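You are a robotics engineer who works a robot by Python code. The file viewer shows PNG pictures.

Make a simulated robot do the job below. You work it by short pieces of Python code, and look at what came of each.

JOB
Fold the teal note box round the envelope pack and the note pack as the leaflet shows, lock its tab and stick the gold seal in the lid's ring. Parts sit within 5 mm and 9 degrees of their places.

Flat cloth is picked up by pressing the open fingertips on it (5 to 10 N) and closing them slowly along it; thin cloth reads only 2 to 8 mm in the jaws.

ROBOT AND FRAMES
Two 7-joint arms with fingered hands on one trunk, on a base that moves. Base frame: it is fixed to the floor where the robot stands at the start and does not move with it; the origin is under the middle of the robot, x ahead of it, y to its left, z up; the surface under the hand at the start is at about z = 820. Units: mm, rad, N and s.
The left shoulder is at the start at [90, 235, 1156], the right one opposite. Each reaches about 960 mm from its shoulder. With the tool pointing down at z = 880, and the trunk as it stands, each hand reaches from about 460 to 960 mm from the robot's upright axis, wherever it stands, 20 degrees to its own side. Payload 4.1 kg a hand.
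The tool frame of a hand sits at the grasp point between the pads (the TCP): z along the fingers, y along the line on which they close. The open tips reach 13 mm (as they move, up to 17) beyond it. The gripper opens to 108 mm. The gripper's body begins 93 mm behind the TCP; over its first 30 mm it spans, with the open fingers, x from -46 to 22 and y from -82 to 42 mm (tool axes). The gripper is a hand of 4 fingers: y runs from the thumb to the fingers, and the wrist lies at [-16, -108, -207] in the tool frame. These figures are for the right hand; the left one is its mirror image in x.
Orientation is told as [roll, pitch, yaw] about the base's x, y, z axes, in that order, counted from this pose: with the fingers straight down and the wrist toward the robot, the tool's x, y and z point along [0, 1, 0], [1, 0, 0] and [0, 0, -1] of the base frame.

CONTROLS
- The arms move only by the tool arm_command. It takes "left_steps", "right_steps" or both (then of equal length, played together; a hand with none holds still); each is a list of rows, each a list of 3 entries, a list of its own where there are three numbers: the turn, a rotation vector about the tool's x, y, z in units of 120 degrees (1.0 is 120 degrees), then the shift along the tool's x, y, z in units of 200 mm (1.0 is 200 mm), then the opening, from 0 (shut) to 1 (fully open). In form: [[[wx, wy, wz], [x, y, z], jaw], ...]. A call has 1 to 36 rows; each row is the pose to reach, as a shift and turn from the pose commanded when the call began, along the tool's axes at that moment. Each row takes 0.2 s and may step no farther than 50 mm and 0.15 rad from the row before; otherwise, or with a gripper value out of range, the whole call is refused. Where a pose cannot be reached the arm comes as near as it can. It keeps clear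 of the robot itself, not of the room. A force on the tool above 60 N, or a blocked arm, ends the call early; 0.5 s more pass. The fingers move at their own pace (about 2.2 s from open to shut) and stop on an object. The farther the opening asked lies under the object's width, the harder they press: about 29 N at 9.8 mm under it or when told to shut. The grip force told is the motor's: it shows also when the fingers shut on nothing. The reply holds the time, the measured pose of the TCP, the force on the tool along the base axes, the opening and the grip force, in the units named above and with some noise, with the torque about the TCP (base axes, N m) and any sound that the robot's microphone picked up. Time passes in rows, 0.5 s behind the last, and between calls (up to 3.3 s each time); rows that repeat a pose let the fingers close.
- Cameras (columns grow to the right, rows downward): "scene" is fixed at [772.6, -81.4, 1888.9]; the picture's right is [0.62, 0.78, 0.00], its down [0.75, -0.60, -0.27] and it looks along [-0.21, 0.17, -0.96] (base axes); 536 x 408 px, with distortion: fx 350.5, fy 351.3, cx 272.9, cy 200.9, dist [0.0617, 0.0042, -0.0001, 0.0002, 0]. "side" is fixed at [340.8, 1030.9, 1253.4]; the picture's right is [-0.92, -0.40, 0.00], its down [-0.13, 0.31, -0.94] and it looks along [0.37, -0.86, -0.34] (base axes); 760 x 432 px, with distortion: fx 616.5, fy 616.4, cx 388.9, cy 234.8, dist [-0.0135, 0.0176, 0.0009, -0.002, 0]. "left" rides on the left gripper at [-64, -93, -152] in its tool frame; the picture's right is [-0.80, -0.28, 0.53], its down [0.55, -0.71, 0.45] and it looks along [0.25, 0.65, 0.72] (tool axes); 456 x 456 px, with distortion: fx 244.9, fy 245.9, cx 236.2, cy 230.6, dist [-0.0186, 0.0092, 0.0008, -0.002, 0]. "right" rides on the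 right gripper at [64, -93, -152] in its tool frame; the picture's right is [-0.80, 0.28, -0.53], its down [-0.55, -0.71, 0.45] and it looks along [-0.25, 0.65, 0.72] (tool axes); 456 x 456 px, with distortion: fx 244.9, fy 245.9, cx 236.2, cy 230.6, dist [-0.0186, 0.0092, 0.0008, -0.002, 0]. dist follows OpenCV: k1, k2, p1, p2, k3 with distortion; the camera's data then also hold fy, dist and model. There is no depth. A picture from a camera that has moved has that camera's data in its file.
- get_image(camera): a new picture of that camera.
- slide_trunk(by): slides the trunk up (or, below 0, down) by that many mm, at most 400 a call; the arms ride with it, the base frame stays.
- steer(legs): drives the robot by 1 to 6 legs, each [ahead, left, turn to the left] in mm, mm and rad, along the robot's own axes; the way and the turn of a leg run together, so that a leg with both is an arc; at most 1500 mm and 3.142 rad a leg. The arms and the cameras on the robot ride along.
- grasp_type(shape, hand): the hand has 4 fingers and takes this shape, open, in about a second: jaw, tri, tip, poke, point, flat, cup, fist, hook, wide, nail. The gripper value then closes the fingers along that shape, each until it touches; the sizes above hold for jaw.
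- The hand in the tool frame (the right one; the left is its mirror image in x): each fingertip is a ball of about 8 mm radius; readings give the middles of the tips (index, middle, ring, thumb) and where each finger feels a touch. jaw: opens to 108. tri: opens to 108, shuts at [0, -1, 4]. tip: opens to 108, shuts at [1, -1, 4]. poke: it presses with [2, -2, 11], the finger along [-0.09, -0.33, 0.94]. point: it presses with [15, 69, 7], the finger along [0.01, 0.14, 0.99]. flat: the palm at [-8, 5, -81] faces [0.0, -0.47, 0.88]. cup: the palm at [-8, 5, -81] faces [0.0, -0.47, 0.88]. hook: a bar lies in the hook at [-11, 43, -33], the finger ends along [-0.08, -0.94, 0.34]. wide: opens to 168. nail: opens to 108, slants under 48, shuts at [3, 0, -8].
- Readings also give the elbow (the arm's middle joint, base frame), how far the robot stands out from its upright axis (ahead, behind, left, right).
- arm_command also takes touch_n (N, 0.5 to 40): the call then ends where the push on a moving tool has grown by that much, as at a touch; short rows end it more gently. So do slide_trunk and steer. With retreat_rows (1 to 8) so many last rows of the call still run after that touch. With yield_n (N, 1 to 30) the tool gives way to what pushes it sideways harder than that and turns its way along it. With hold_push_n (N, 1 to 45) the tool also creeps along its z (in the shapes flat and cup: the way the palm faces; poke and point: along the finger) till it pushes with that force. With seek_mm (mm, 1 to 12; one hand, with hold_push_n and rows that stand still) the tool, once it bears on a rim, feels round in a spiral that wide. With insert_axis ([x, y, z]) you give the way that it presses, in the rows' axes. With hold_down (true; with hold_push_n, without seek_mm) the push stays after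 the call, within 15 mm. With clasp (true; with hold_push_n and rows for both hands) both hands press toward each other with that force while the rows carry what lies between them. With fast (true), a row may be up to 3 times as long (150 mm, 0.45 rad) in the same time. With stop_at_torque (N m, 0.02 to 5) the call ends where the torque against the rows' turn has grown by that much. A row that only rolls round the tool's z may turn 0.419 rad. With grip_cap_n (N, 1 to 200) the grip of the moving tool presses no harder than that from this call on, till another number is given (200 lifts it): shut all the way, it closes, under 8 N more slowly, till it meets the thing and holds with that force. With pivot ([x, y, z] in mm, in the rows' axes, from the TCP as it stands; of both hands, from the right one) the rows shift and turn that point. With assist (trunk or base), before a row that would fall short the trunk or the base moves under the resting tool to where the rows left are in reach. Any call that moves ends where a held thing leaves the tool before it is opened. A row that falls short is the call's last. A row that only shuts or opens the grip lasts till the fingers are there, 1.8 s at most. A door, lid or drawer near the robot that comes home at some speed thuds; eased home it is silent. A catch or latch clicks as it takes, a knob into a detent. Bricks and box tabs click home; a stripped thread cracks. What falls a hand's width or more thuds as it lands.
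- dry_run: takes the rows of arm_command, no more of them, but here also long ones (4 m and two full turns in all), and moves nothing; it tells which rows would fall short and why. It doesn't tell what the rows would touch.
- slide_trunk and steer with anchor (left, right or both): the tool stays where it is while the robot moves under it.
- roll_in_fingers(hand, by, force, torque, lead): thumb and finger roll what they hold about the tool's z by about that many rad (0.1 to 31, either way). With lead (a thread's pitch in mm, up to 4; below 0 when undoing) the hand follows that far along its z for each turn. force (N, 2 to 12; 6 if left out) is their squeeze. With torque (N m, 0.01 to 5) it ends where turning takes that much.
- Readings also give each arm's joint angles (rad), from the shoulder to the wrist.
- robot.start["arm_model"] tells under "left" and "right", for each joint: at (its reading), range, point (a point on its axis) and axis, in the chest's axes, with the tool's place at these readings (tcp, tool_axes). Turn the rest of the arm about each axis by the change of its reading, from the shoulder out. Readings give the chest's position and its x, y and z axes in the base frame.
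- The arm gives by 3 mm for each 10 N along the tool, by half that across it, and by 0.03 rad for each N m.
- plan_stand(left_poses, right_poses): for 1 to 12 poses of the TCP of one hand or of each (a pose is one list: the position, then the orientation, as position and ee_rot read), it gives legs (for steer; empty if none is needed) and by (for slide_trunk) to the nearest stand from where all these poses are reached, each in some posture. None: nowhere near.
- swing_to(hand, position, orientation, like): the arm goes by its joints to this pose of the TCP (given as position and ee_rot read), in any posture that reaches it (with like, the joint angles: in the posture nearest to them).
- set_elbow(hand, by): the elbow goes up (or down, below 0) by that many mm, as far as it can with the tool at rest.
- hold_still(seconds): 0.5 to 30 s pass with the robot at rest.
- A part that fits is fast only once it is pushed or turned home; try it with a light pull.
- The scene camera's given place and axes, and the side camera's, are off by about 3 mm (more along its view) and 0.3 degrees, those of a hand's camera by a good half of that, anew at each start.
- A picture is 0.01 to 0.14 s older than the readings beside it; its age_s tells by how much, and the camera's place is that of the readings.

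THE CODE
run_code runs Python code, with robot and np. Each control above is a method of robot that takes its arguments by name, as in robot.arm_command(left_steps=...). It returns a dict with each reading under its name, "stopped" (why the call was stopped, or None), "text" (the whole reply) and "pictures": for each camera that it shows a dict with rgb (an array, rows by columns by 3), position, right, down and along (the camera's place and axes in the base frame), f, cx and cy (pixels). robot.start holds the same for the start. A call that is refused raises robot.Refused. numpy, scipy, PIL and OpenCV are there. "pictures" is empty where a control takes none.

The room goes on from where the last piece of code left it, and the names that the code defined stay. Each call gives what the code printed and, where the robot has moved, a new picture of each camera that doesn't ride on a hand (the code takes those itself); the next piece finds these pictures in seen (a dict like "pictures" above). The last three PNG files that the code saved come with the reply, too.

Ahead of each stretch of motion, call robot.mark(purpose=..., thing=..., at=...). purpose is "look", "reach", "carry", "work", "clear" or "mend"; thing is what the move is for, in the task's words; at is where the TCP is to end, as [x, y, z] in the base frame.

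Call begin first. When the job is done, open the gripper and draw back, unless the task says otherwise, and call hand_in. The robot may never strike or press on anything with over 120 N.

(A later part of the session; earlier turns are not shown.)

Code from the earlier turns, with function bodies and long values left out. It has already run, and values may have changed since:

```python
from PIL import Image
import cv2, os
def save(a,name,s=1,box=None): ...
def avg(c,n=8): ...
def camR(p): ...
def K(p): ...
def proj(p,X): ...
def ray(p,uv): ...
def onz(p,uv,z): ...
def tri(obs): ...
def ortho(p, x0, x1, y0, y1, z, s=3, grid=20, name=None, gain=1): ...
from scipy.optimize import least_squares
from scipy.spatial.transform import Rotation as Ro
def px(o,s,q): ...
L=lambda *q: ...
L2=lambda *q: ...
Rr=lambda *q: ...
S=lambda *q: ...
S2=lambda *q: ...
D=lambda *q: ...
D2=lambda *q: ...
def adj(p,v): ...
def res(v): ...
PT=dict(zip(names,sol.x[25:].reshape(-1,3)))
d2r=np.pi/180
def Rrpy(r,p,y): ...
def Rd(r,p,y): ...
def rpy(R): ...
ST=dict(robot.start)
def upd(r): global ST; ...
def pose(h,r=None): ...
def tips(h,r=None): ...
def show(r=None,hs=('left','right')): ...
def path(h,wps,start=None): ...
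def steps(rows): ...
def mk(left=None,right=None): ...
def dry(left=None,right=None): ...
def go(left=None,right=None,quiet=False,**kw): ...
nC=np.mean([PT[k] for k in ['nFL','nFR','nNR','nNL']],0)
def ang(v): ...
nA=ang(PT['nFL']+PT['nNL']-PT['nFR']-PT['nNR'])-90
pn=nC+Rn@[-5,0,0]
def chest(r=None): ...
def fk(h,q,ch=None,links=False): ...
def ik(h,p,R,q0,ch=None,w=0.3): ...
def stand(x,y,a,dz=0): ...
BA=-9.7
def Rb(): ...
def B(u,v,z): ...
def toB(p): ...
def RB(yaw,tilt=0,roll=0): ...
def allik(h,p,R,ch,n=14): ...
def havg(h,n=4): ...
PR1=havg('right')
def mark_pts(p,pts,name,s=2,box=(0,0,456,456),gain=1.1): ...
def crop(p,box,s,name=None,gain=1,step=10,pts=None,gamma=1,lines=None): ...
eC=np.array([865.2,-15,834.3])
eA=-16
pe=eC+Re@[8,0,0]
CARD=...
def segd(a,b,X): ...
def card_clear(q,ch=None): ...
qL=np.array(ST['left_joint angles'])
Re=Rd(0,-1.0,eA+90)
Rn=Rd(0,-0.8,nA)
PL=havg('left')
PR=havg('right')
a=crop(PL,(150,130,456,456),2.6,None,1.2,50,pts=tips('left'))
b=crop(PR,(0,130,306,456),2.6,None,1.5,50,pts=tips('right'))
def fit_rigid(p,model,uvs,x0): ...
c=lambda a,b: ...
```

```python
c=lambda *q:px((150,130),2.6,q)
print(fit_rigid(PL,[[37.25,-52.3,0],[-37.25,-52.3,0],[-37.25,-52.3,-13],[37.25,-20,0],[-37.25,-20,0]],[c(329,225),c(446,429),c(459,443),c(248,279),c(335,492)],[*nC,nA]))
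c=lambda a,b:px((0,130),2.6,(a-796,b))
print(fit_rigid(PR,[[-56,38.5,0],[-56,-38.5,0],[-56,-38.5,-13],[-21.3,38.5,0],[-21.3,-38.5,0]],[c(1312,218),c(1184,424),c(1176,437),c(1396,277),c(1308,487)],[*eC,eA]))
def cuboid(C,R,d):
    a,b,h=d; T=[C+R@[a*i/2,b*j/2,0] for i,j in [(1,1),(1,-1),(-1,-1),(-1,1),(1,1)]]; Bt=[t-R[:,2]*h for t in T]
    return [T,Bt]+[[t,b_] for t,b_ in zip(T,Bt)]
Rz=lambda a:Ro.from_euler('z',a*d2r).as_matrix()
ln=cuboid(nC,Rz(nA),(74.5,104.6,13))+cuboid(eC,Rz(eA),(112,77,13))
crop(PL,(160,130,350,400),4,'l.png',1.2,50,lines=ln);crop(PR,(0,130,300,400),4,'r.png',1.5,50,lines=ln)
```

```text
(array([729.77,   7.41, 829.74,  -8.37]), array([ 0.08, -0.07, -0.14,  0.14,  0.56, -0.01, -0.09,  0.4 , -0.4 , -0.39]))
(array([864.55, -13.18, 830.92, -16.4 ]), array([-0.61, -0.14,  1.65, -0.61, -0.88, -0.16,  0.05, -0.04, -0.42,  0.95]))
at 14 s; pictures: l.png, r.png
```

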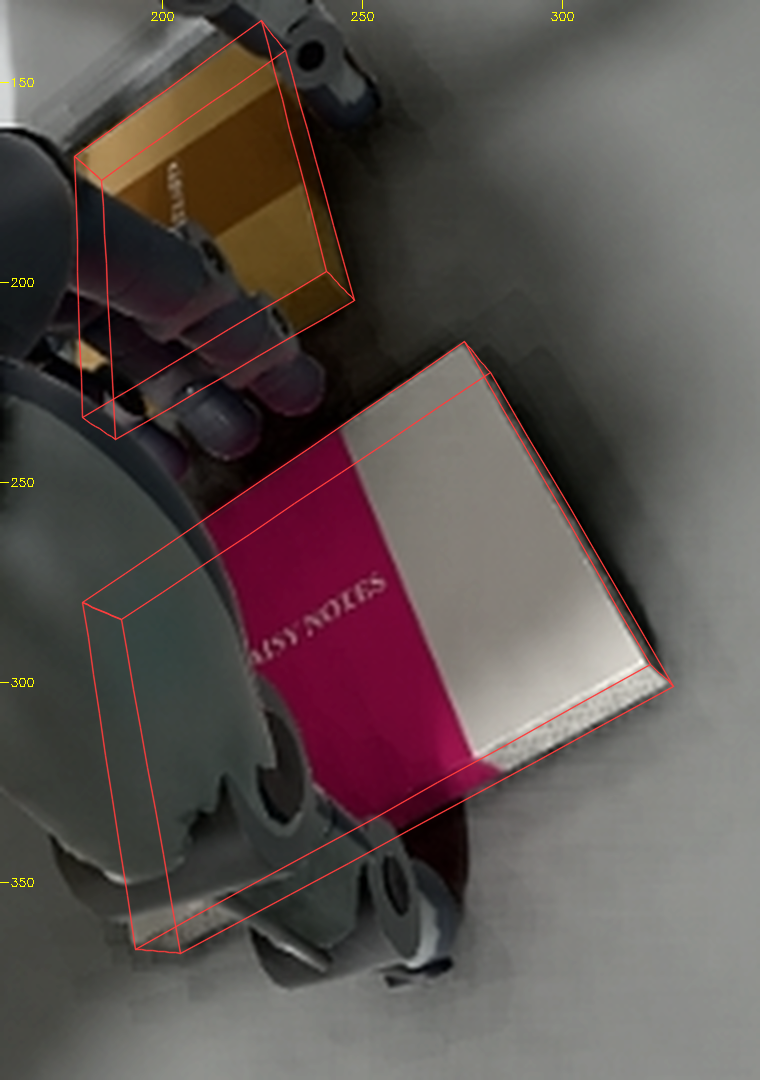

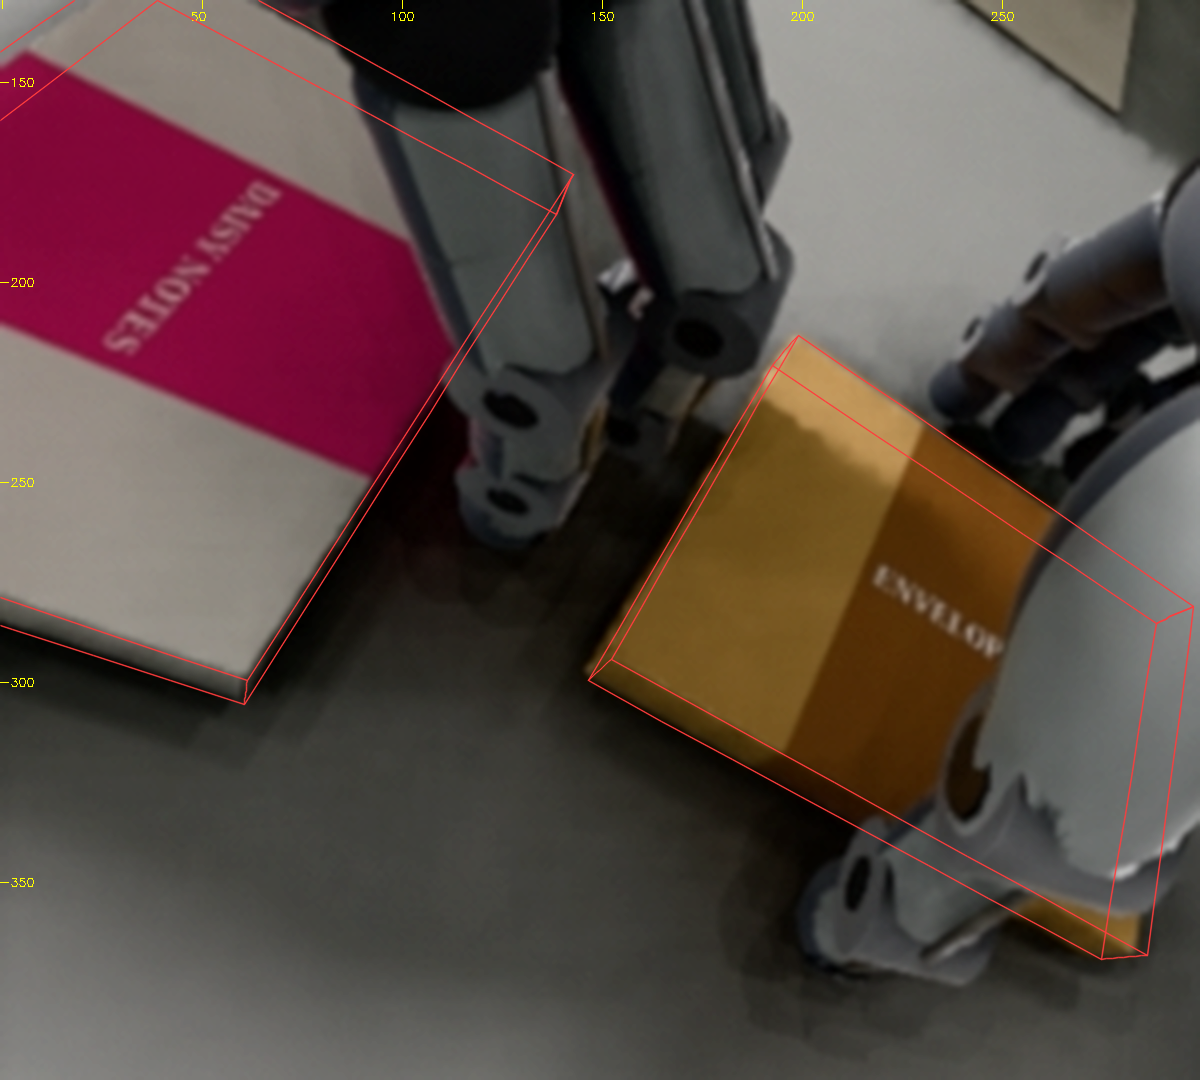

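```python
pl,Rl=pose('left');pr,Rr_=pose('right')
robot.mark(purpose='reach',thing='envelope pack and note pack',at=(pr+[0,0,-3.2]).tolist())
go(left=[(2,pl+[0.5,0,-3.6],None,.84),(3,None,None,.55),(2,None,None,.55)],right=[(2,pr+[0,-1,-3.2],None,.85),(3,None,None,.57),(2,None,None,.57)],grip_cap_n=12)
print(tips('left'),tips('right'))
PL=havg('left');PR=havg('right')
a=crop(PL,(150,130,456,456),2.6,None,1.2,50,pts=tips('left'));b=crop(PR,(0,130,306,456),2.6,None,1.5,50,pts=tips('right'))
Image.fromarray(np.hstack([a,b])).save('a.png')
```

```text
t 17.1 stopped: None
left [728.7   1.8 832.9] [ 0.34 -0.86 -8.19] F [0.0, 0.4, 0.9] T [-0.01, 0.05, 0.0] open 69.4 grip 12.6 jaw
   tips [[-8.0, 41.6, 5.9], [10.4, 40.8, 4.6], [27.3, 40.1, 0.1], [5.1, -43.9, 2.7]] q [1.07, 0.525, -1.194, 1.766, 0.538, -1.389, 1.292] elb [476.2, 341.3, 1008.5]
right [858.  -13.5 832.4] [-0.17 -0.92 74.14] F [-0.7, 0.6, 1.7] T [-0.01, -0.03, -0.02] open 72.2 grip 12.0 jaw
   tips [[8.7, 43.9, 3.8], [-10.1, 43.4, 3.5], [-26.7, 44.0, 0.6], [-4.0, -44.0, 3.2]] q [1.272, 0.251, -0.733, 0.691, 1.438, -1.176, -0.833] elb [507.6, -220.8, 1061.4]
  > left_mean force: [-0.19, -0.17, 0.65]
  > left_touch: [[-8.6, 35.9, 3.8], [9.6, 36.0, 3.9], [27.3, 34.3, 0.5], [5.1, -39.5, 3.3]]
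  > right_mean force: [0.2, 0.1, 0.13]
  > right_touch: [[9.2, 38.8, 3.6], [-10.1, 38.9, 4.2], [-27.1, 37.8, 1.5], [-5.2, -38.7, 2.7]]
  > left joints allow a turn about the tool's z of: [2.443, -1.047]
  > right joints allow a turn about the tool's z of: [1.047, 0.0]
[[768.82 -12.02 827.58]
 [770.63   6.3  828.97]
 [772.28  23.11 833.57]
 [686.02  13.11 829.57]] [[861.65  31.16 829.28]
 [879.6   25.53 829.63]
 [895.71  21.53 832.58]
 [849.85 -56.87 828.51]]
at 17 s; pictures: scene, side, a.png
```

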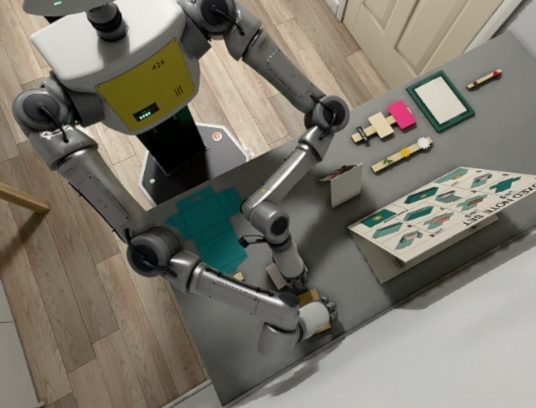

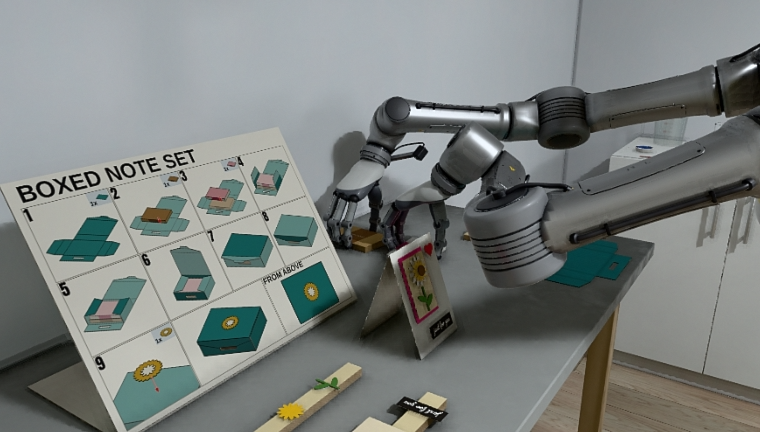

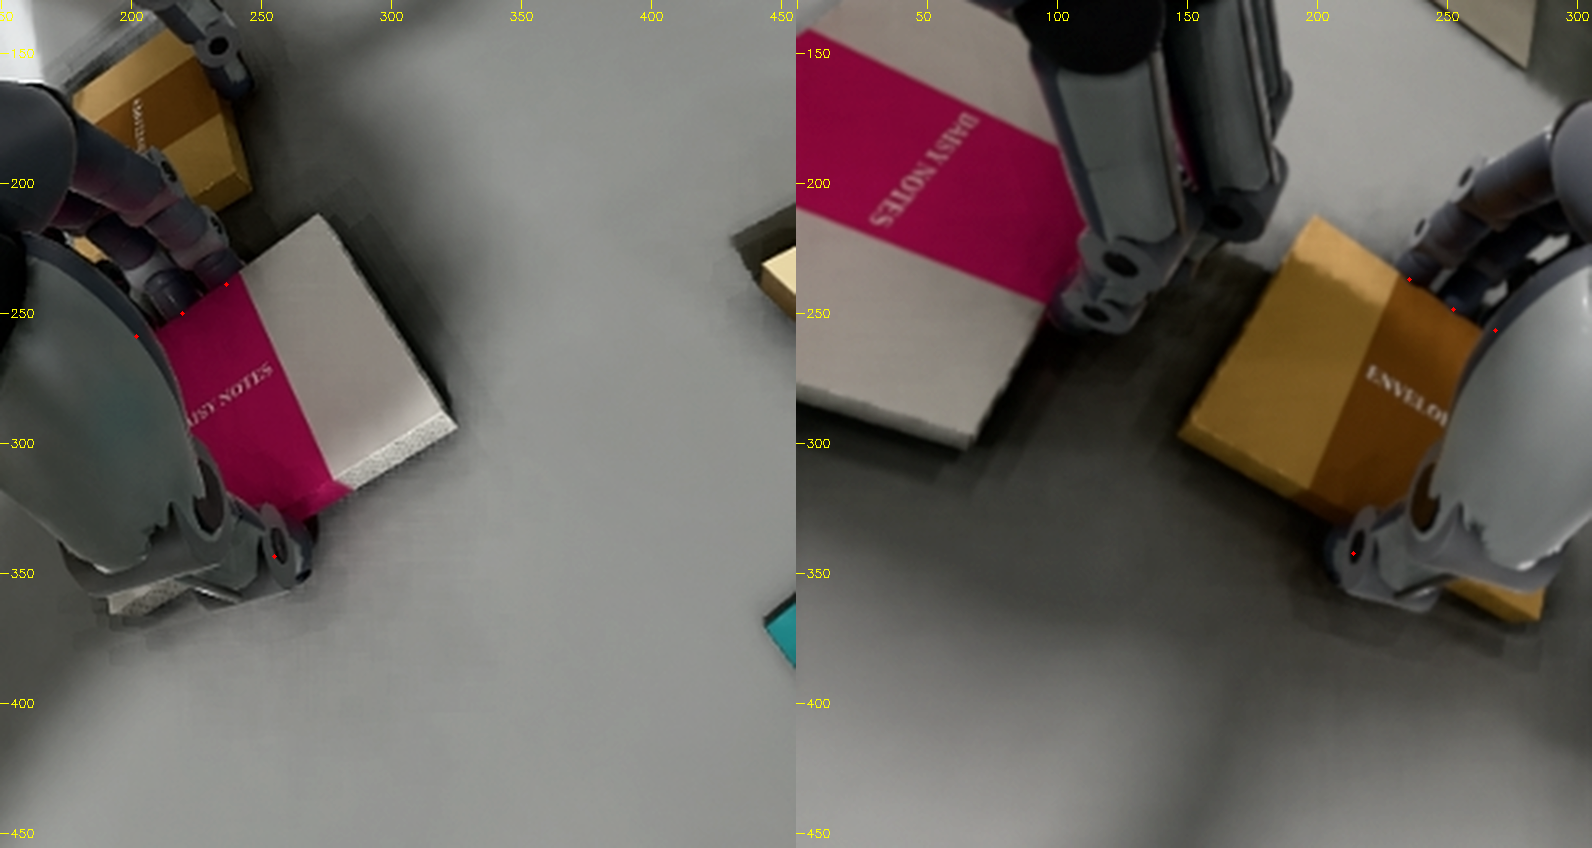

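```python
ZG={'left':pose('left')[0][2],'right':pose('right')[0][2]}; RG={h:pose(h)[1] for h in ZG}
pl,Rl=pose('left');pr,Rr_=pose('right')
print(card_clear(ik('left',np.array([690,120,960.]),Rd(0,-.8,0),np.array(ST['left_joint angles']))[0]))
robot.mark(purpose='carry',thing='envelope pack',at=B(0,-5,13).tolist())
go(left=[(3,pl+[-2,2,35],None,None),(9,[690,120,960],Rd(0,-.8,0),None)],right=[(3,pr+[-4,-4,35],None,None),(9,[770,-90,930],Rd(0,-.9,30),None)])
if ST['stopped'] is None and ST['left_opening']>65 and ST['right_opening']>65:
    r=upd(robot.steer(legs=[[-252,0,-0.168]])); show(); print(r['robot x, y, heading'])
PL=havg('left');PR=havg('right')
a=crop(PL,(0,0,456,456),1.8,None,1.2,50,pts=list(PT.values()));b=crop(PR,(0,0,456,456),1.8,None,1.3,50,pts=list(PT.values()))
Image.fromarray(np.hstack([a,b])).save('a.png')
```

```text
[237, 188, 183, 196, 161]
t 20.7 stopped: None
left [688.9 121.4 960.4] [-0.29 -0.92 -0.23] F [-0.3, -1.0, -1.0] T [0.01, 0.0, 0.0] open 69.4 grip 11.8 jaw
   tips [[-8.6, 41.0, 5.2], [10.4, 40.8, 4.6], [27.3, 40.1, 0.1], [5.1, -43.9, 2.7]] q [1.096, 0.838, -0.984, 2.126, 0.757, -1.623, 1.353] elb [445.8, 441.0, 1070.4]
right [768.2 -89.5 929.2] [ 0.11 -0.74 29.97] F [-0.5, -0.1, -0.2] T [-0.02, 0.01, 0.01] open 72.2 grip 11.7 jaw
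   tips [[8.7, 43.9, 3.8], [-10.1, 43.4, 3.5], [-26.7, 44.0, 0.6], [-4.0, -44.0, 3.2]] q [1.009, 0.646, -0.768, 1.758, 0.867, -1.347, 0.559] elb [455.2, -394.3, 1017.6]
  > left_touch: [[-8.0, 35.6, 5.2], [10.1, 34.1, 4.2], [27.0, 35.0, 1.0], [5.4, -37.9, 3.2]]
  > right_touch: [[8.9, 38.7, 3.7], [-10.0, 38.6, 3.3], [-27.3, 37.9, 1.3], [-5.1, -39.1, 2.5]]
  > left joints allow a turn about the tool's z of: [4.189, -1.571]
  > right joints allow a turn about the tool's z of: [2.793, -1.92]
t 23.2 stopped: None
left [450.1  32.4 959.1] [-0.23 -0.86 -9.91] F [-0.1, -0.3, -1.4] T [-0.03, 0.04, 0.0] open 69.4 grip 11.8 jaw
   tips [[-8.6, 41.0, 5.2], [10.4, 40.8, 4.6], [27.3, 40.1, 0.1], [5.1, -43.9, 2.7]] q [1.096, 0.838, -0.984, 2.126, 0.757, -1.623, 1.353] elb [264.5, 393.4, 1071.8]
right [ 494.8 -187.9  930.3] [ 0.11 -0.74 20.34] F [0.2, 0.1, -0.1] T [0.04, 0.04, 0.01] open 72.2 grip 11.9 jaw
   tips [[8.7, 43.9, 3.8], [-10.1, 43.4, 3.5], [-26.7, 44.0, 0.6], [-4.0, -44.0, 3.2]] q [1.009, 0.646, -0.768, 1.758, 0.867, -1.347, 0.559] elb [134.4, -435.1, 1018.6]
  > left_touch: [[-9.1, 36.2, 4.7], [10.2, 34.5, 4.0], [26.9, 35.0, 1.2], [5.2, -38.2, 3.5]]
  > right_touch: [[9.3, 39.8, 4.0], [-9.3, 38.8, 4.1], [-27.9, 37.9, 1.0], [-5.0, -39.2, 3.3]]
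[-207.4, 21.8, -0.166]
at 23 s; pictures: scene, side, a.png
```

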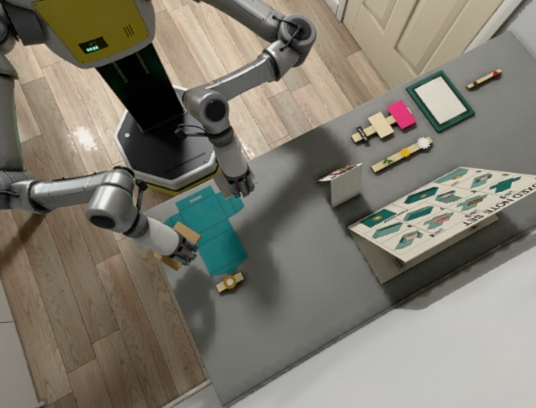

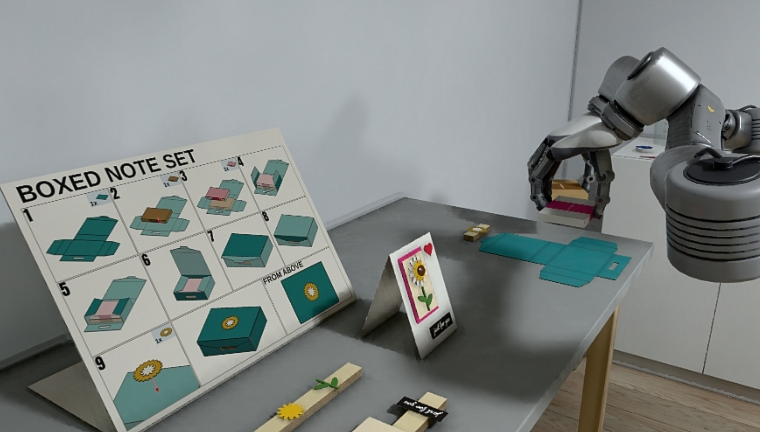

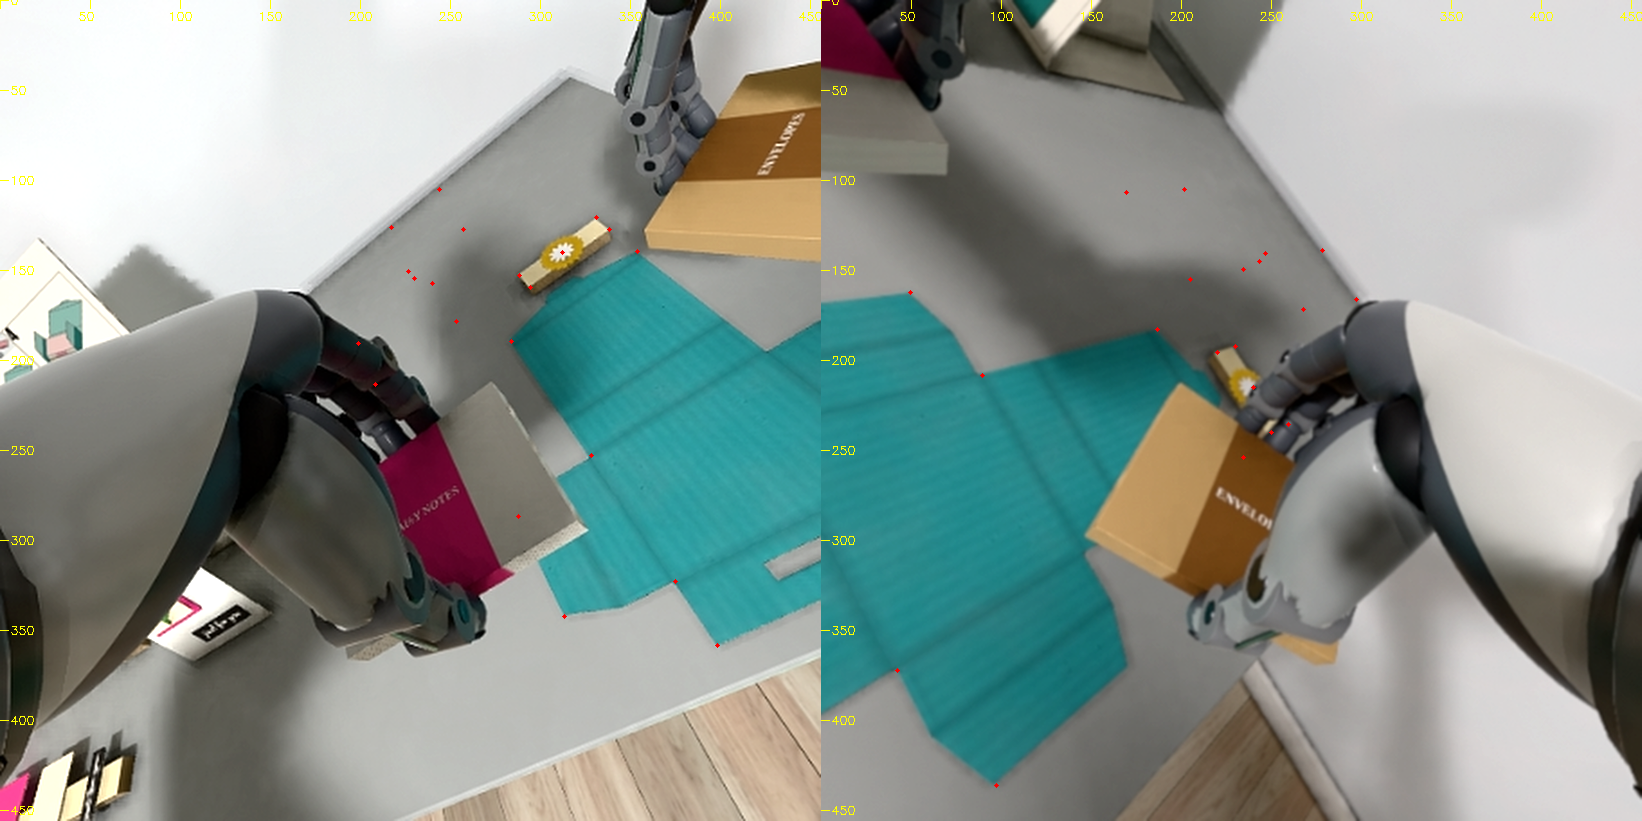

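```python
def orthoF(p,O,A,Bv,a0,a1,b0,b1,s=4,grid=10,gain=1,gamma=1,lines=None):
    # plane O + a*A + b*Bv ; picture up = +a, left = +b
    as_=a1-np.arange(int((a1-a0)*s))/s; bs=b1-np.arange(int((b1-b0)*s))/s
    b,a=np.meshgrid(bs,as_); X=O+a[...,None]*A+b[...,None]*Bv
    uv=proj(p,X).astype(np.float32); c=(X-p['position'])@camR(p).T
    bad=(c[...,2]<5)|(np.hypot(c[...,0],c[...,1])>1.6*c[...,2]); uv[bad]=-10
    im=cv2.remap(p['rgb'],uv[...,0],uv[...,1],cv2.INTER_CUBIC)
    im=np.clip(255*(im/255.*gain)**gamma,0,255).astype(np.uint8)
    for x in range(-(-a0//grid)*grid,a1+1,grid):
        r=int(round((a1-x)*s)); 
        if x%(2*grid)==0: cv2.putText(im,str(x),(0,r+4),0,0.4,(255,255,0),1)
        for y in range(-(-b0//grid)*grid,b1+1,grid): cv2.circle(im,(int(round((b1-y)*s)),r),1,(255,0,0),-1)
    for y in range(-(-b0//grid)*grid,b1+1,grid):
        if y%(2*grid)==0: cv2.putText(im,str(y),(int(round((b1-y)*s))-12,10),0,0.4,(255,255,0),1)
    for ln in lines or []:
        cv2.polylines(im,[np.int32([[(b1-q[1])*s*16,(a1-q[0])*s*16] for q in ln])],False,(255,255,0),1,cv2.LINE_AA,4)
    return im
def top(p,z,u0=-90,u1=240,v0=-135,v1=135,s=3,**k): return orthoF(p,B(0,0,z),Rb()[:,0],Rb()[:,1],u0,u1,v0,v1,s,**k)
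def out(name,*ims):
    h=max(i.shape[0] for i in ims); Image.fromarray(np.hstack([np.pad(i,((0,h-i.shape[0]),(0,0),(0,0))) for i in ims])).save(name)
out('a.png',top(PL,0.5,gain=1.1),top(PR,0.5,gain=1.2))
def inhand(p,h,dz,**k):
    P_,R_=pose(h); Rg=R_@RG[h].T   # rotation since the grasp
    up=Rg@[0,0,1]; f=RG[h][:,1].copy(); f[2]=0; f=Rg@(f/np.linalg.norm(f)); return orthoF(p,P_+up*dz,f,np.cross(up,f),-55,55,-70,70,6,**k)
out('b.png',inhand(PL,'left',0.3,gain=1.2),inhand(PR,'right',0.8,gain=1.2))
```

```text
at 23 s; pictures: a.png, b.png
```

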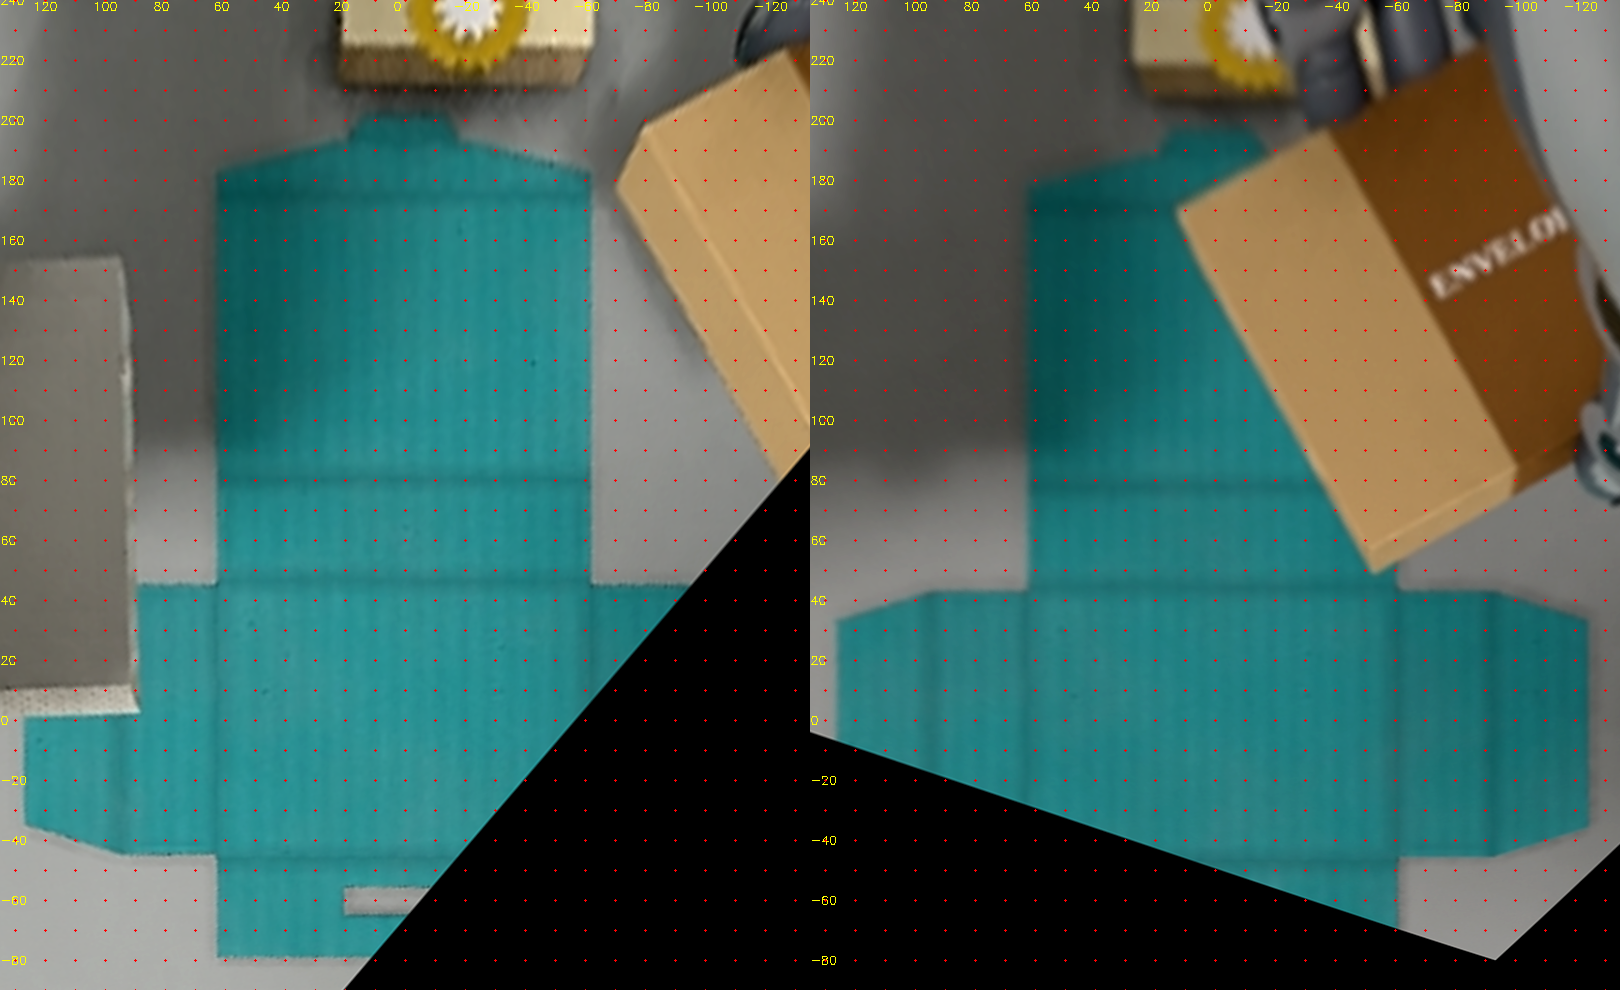

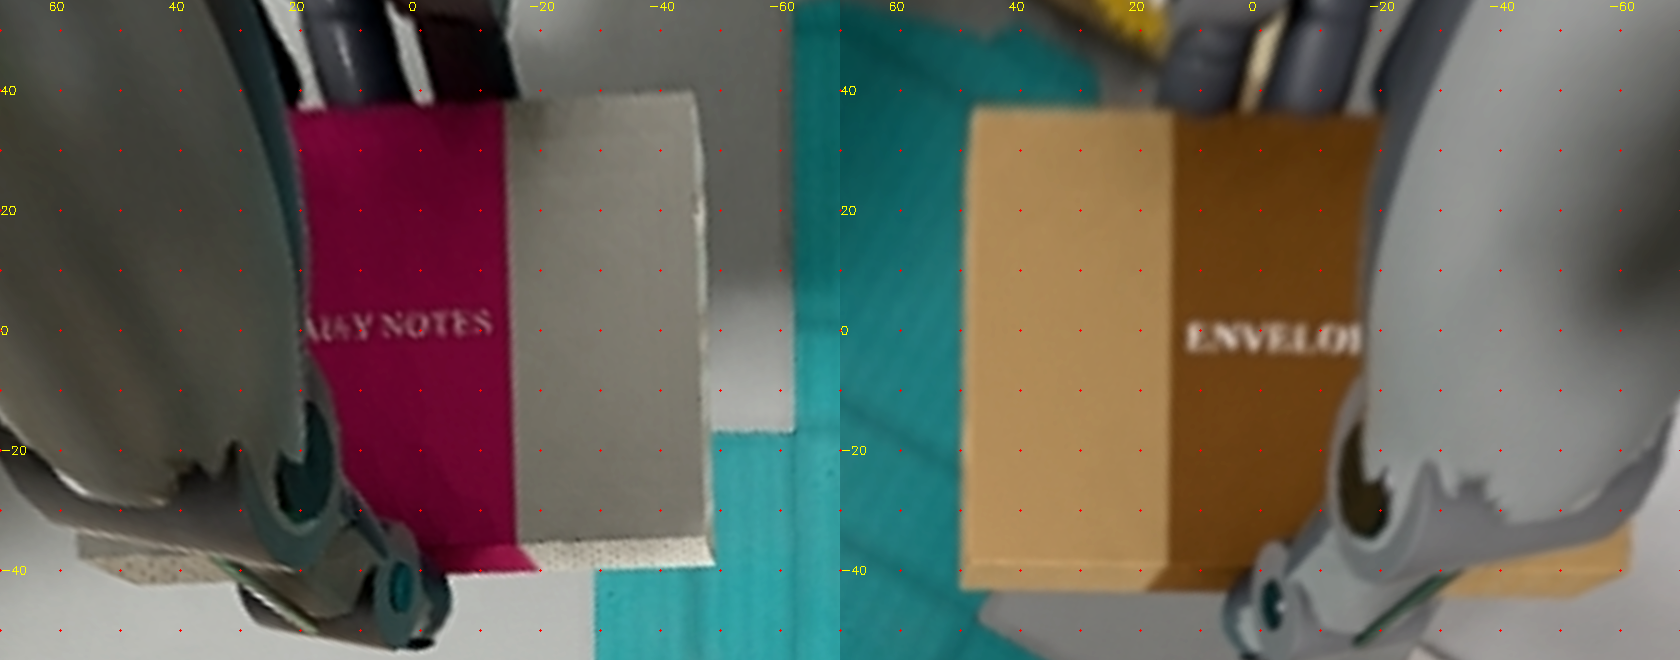

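```python
zt=ZG['right']-821.3+1.3
tgtE=B(1.0,8.0,zt); RE=Rd(-0.17,-0.92,BA+0.7)
robot.mark(purpose='carry',thing='envelope pack',at=tgtE.tolist())
go(left=[(8,B(0,170,125),Rd(0.3,-.86,BA-1.8),None)],right=[(8,B(6,0,zt+35),RE,None),(3,tgtE+[0,0,8],None,None)])
PL=havg('left');PR=havg('right')
fl=[[(46,62),(46,-62),(-46,-62),(-46,62),(46,62)]]
out('a.png',top(PR,0.5,-90,90,-135,135,3,gain=1.2,lines=fl),top(PR,pose('right')[0][2]-821.3+0.8,-90,90,-135,135,3,gain=1.2,lines=fl))
out('b.png',top(PL,0.5,-90,90,-135,135,3,gain=1.2,lines=fl),top(PL,pose('right')[0][2]-821.3+0.8,-90,90,-135,135,3,gain=1.2,lines=fl))
print(toB(pose('right')[0]))
```

```text
t 26.7 stopped: None
left [466.9  74.7 946.1] [  0.11  -0.86 -11.52] F [-0.5, 0.6, 0.1] T [-0.01, -0.01, 0.0] open 69.2 grip 12.1 jaw
   tips [[-8.6, 41.0, 5.2], [8.7, 40.4, 3.4], [27.7, 40.2, 0.2], [5.1, -43.9, 2.7]] q [1.031, 0.927, -0.956, 2.121, 0.761, -1.527, 1.258] elb [245.3, 426.1, 1071.5]
right [438.6 -84.5 840.6] [-0.23 -0.86 -9.05] F [0.2, -0.2, -0.8] T [0.01, 0.01, 0.0] open 72.2 grip 12.5 jaw
   tips [[8.7, 43.9, 3.8], [-10.1, 43.4, 3.5], [-26.7, 44.0, 0.6], [-5.1, -45.8, 3.1]] q [0.904, 0.377, -0.988, 1.817, 0.353, -1.66, 1.244] elb [138.6, -346.1, 938.1]
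  > left_touch: [[-9.3, 36.1, 5.2], [8.8, 35.0, 3.8], [26.6, 35.2, 0.2], [5.5, -38.4, 2.5]]
  > right_touch: [[8.1, 39.1, 4.8], [-9.7, 37.7, 3.5], [-27.8, 38.7, 1.4], [-4.8, -38.8, 2.5]]
  > left joints allow a turn about the tool's z of: [4.014, -1.745]
  > right joints allow a turn about the tool's z of: [1.222, -3.665]
[-0.46  8.04 19.3 ]
at 27 s; pictures: scene, side, a.png, b.png
```

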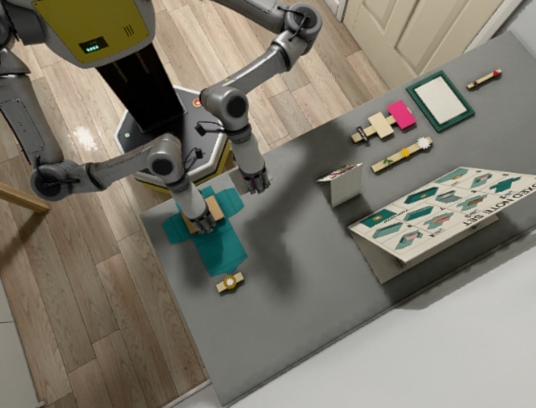

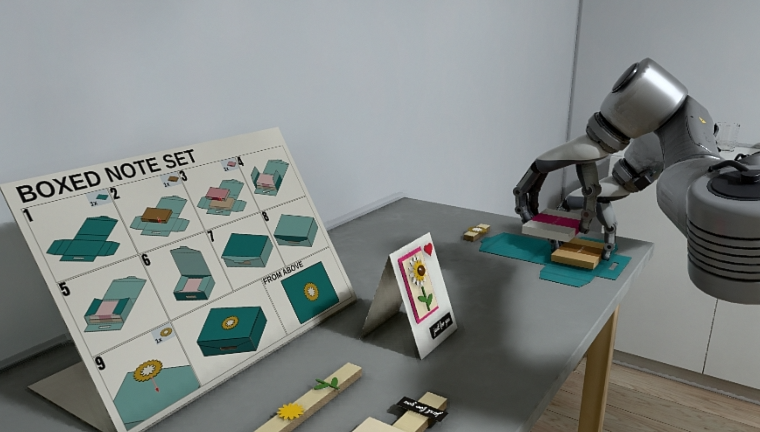

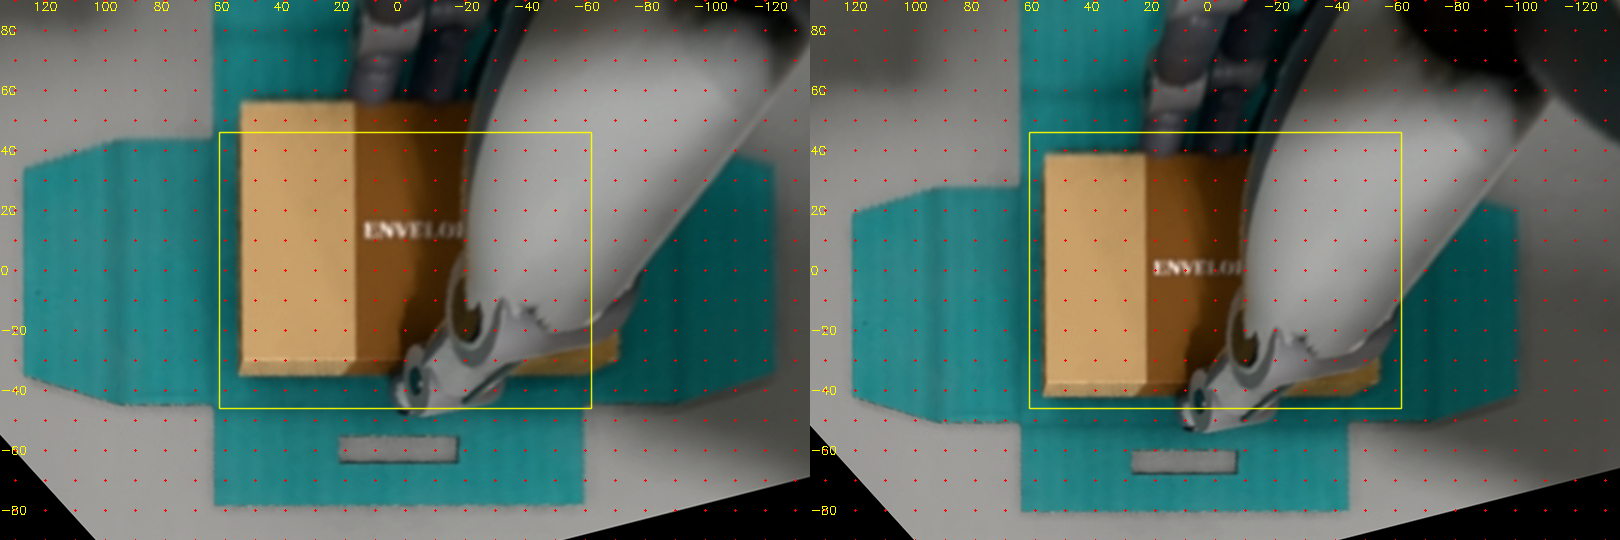

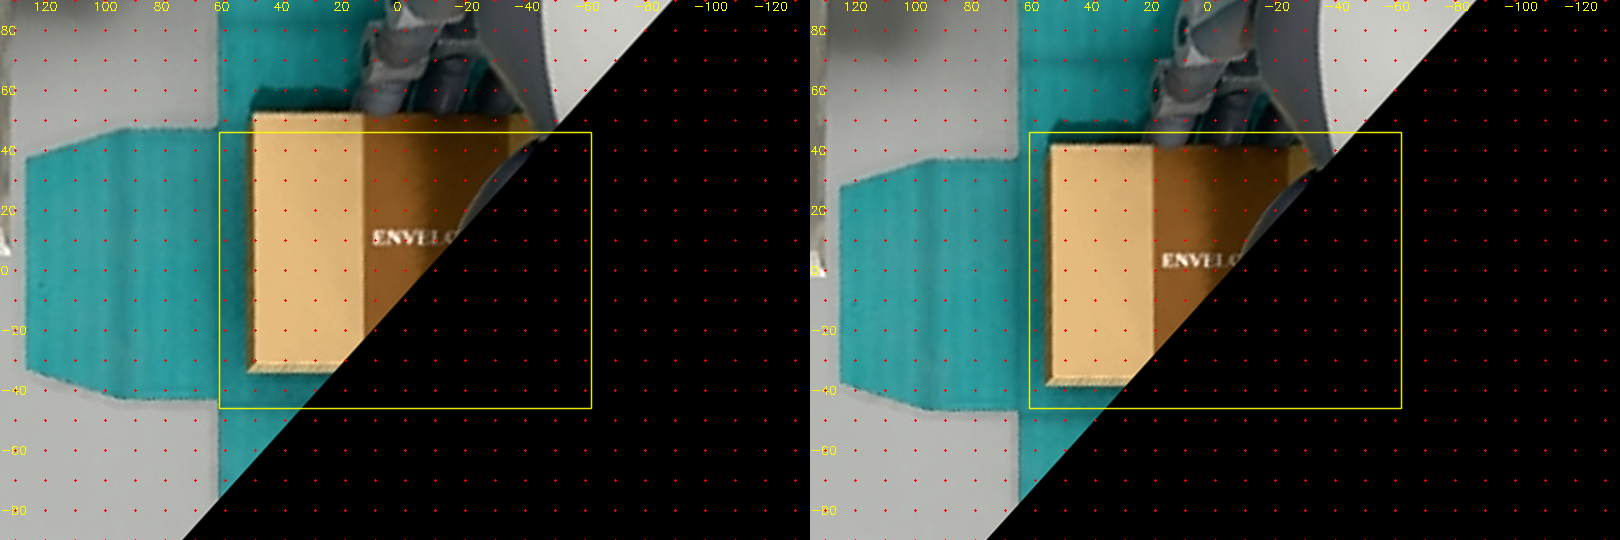

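```python
pr,Rr_=pose('right')
robot.mark(purpose='carry',thing='envelope pack',at=(pr+Rb()@[-1,0,-7]).tolist())
go(right=[(2,pr+Rb()@[-1,0,-4.5],None,None),(4,pr+Rb()@[-1,0,-10],None,None)],touch_n=2.5)
print(toB(pose('right')[0]))
```

```text
t 28.3 stopped: stopped in row 6 (right hand): the force on the tool changed by as much as was asked; the commanded pose now lies on the row's line, as far along as the tool got
right [438.  -87.  836.1] [-0.34 -0.97 -9.05] F [-0.1, 0.0, 0.7] T [-0.01, -0.01, -0.04] open 72.2 grip 11.9 jaw
   tips [[8.7, 43.9, 3.8], [-10.1, 43.4, 3.5], [-26.7, 44.0, 0.6], [-5.1, -45.8, 3.1]] q [0.894, 0.377, -0.993, 1.815, 0.34, -1.649, 1.244] elb [133.2, -348.0, 935.7]
  > left_touch: [[-8.7, 36.2, 5.5], [9.7, 35.2, 3.9], [26.8, 34.7, 0.1], [4.7, -38.5, 2.6]]
  > right_touch: [[8.5, 39.4, 3.8], [-10.4, 38.1, 4.2], [-26.7, 38.4, 1.0], [-5.0, -39.5, 3.4]]
  > right joints allow a turn about the tool's z of: [1.222, -3.665]
  > stopped in row 6 (right hand): the force on the tool changed by as much as was asked; the commanded pose now lies on the row's line, as far along as the tool got
[-0.63  5.47 14.8 ]
at 28 s; pictures: scene, side
```

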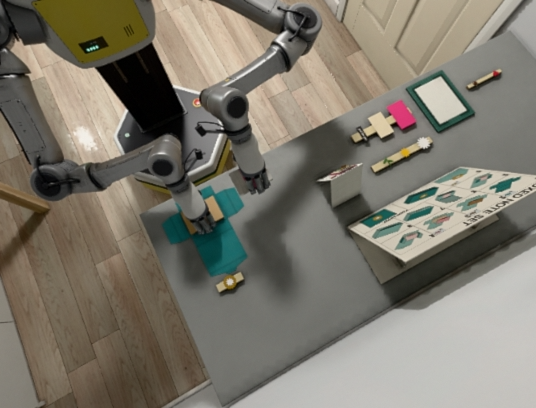

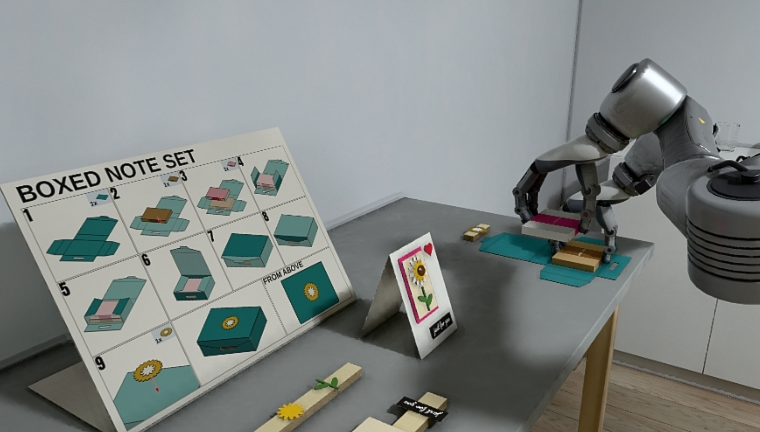

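```python
for i in range(4):
    r=robot.get_image(camera='right'); print({k:v for k,v in r.items() if k in('time_s','right_position','right_ft_force')},r['pictures']['right']['position'])
print(r['text'][:600])
PL=havg('left');PR=havg('right')
out('a.png',top(PR,0.5,-90,90,-135,135,3,gain=1.2,lines=fl),top(PR,14.5,-90,90,-135,135,3,gain=1.2,lines=fl))
out('b.png',top(PL,0.5,-90,90,-135,135,3,gain=1.2,lines=fl),top(PL,14.5,-90,90,-135,135,3,gain=1.2,lines=fl))
crop(avg('side'),(520,200,660,300),8,'s.png',1.5)
```

```text
{} [353.9  -5.8 986.1]
{} [353.9  -5.8 986.1]
{} [353.9  -5.8 986.1]
{} [353.9  -5.8 986.1]
taken
at 28 s; pictures: a.png, b.png, s.png
```

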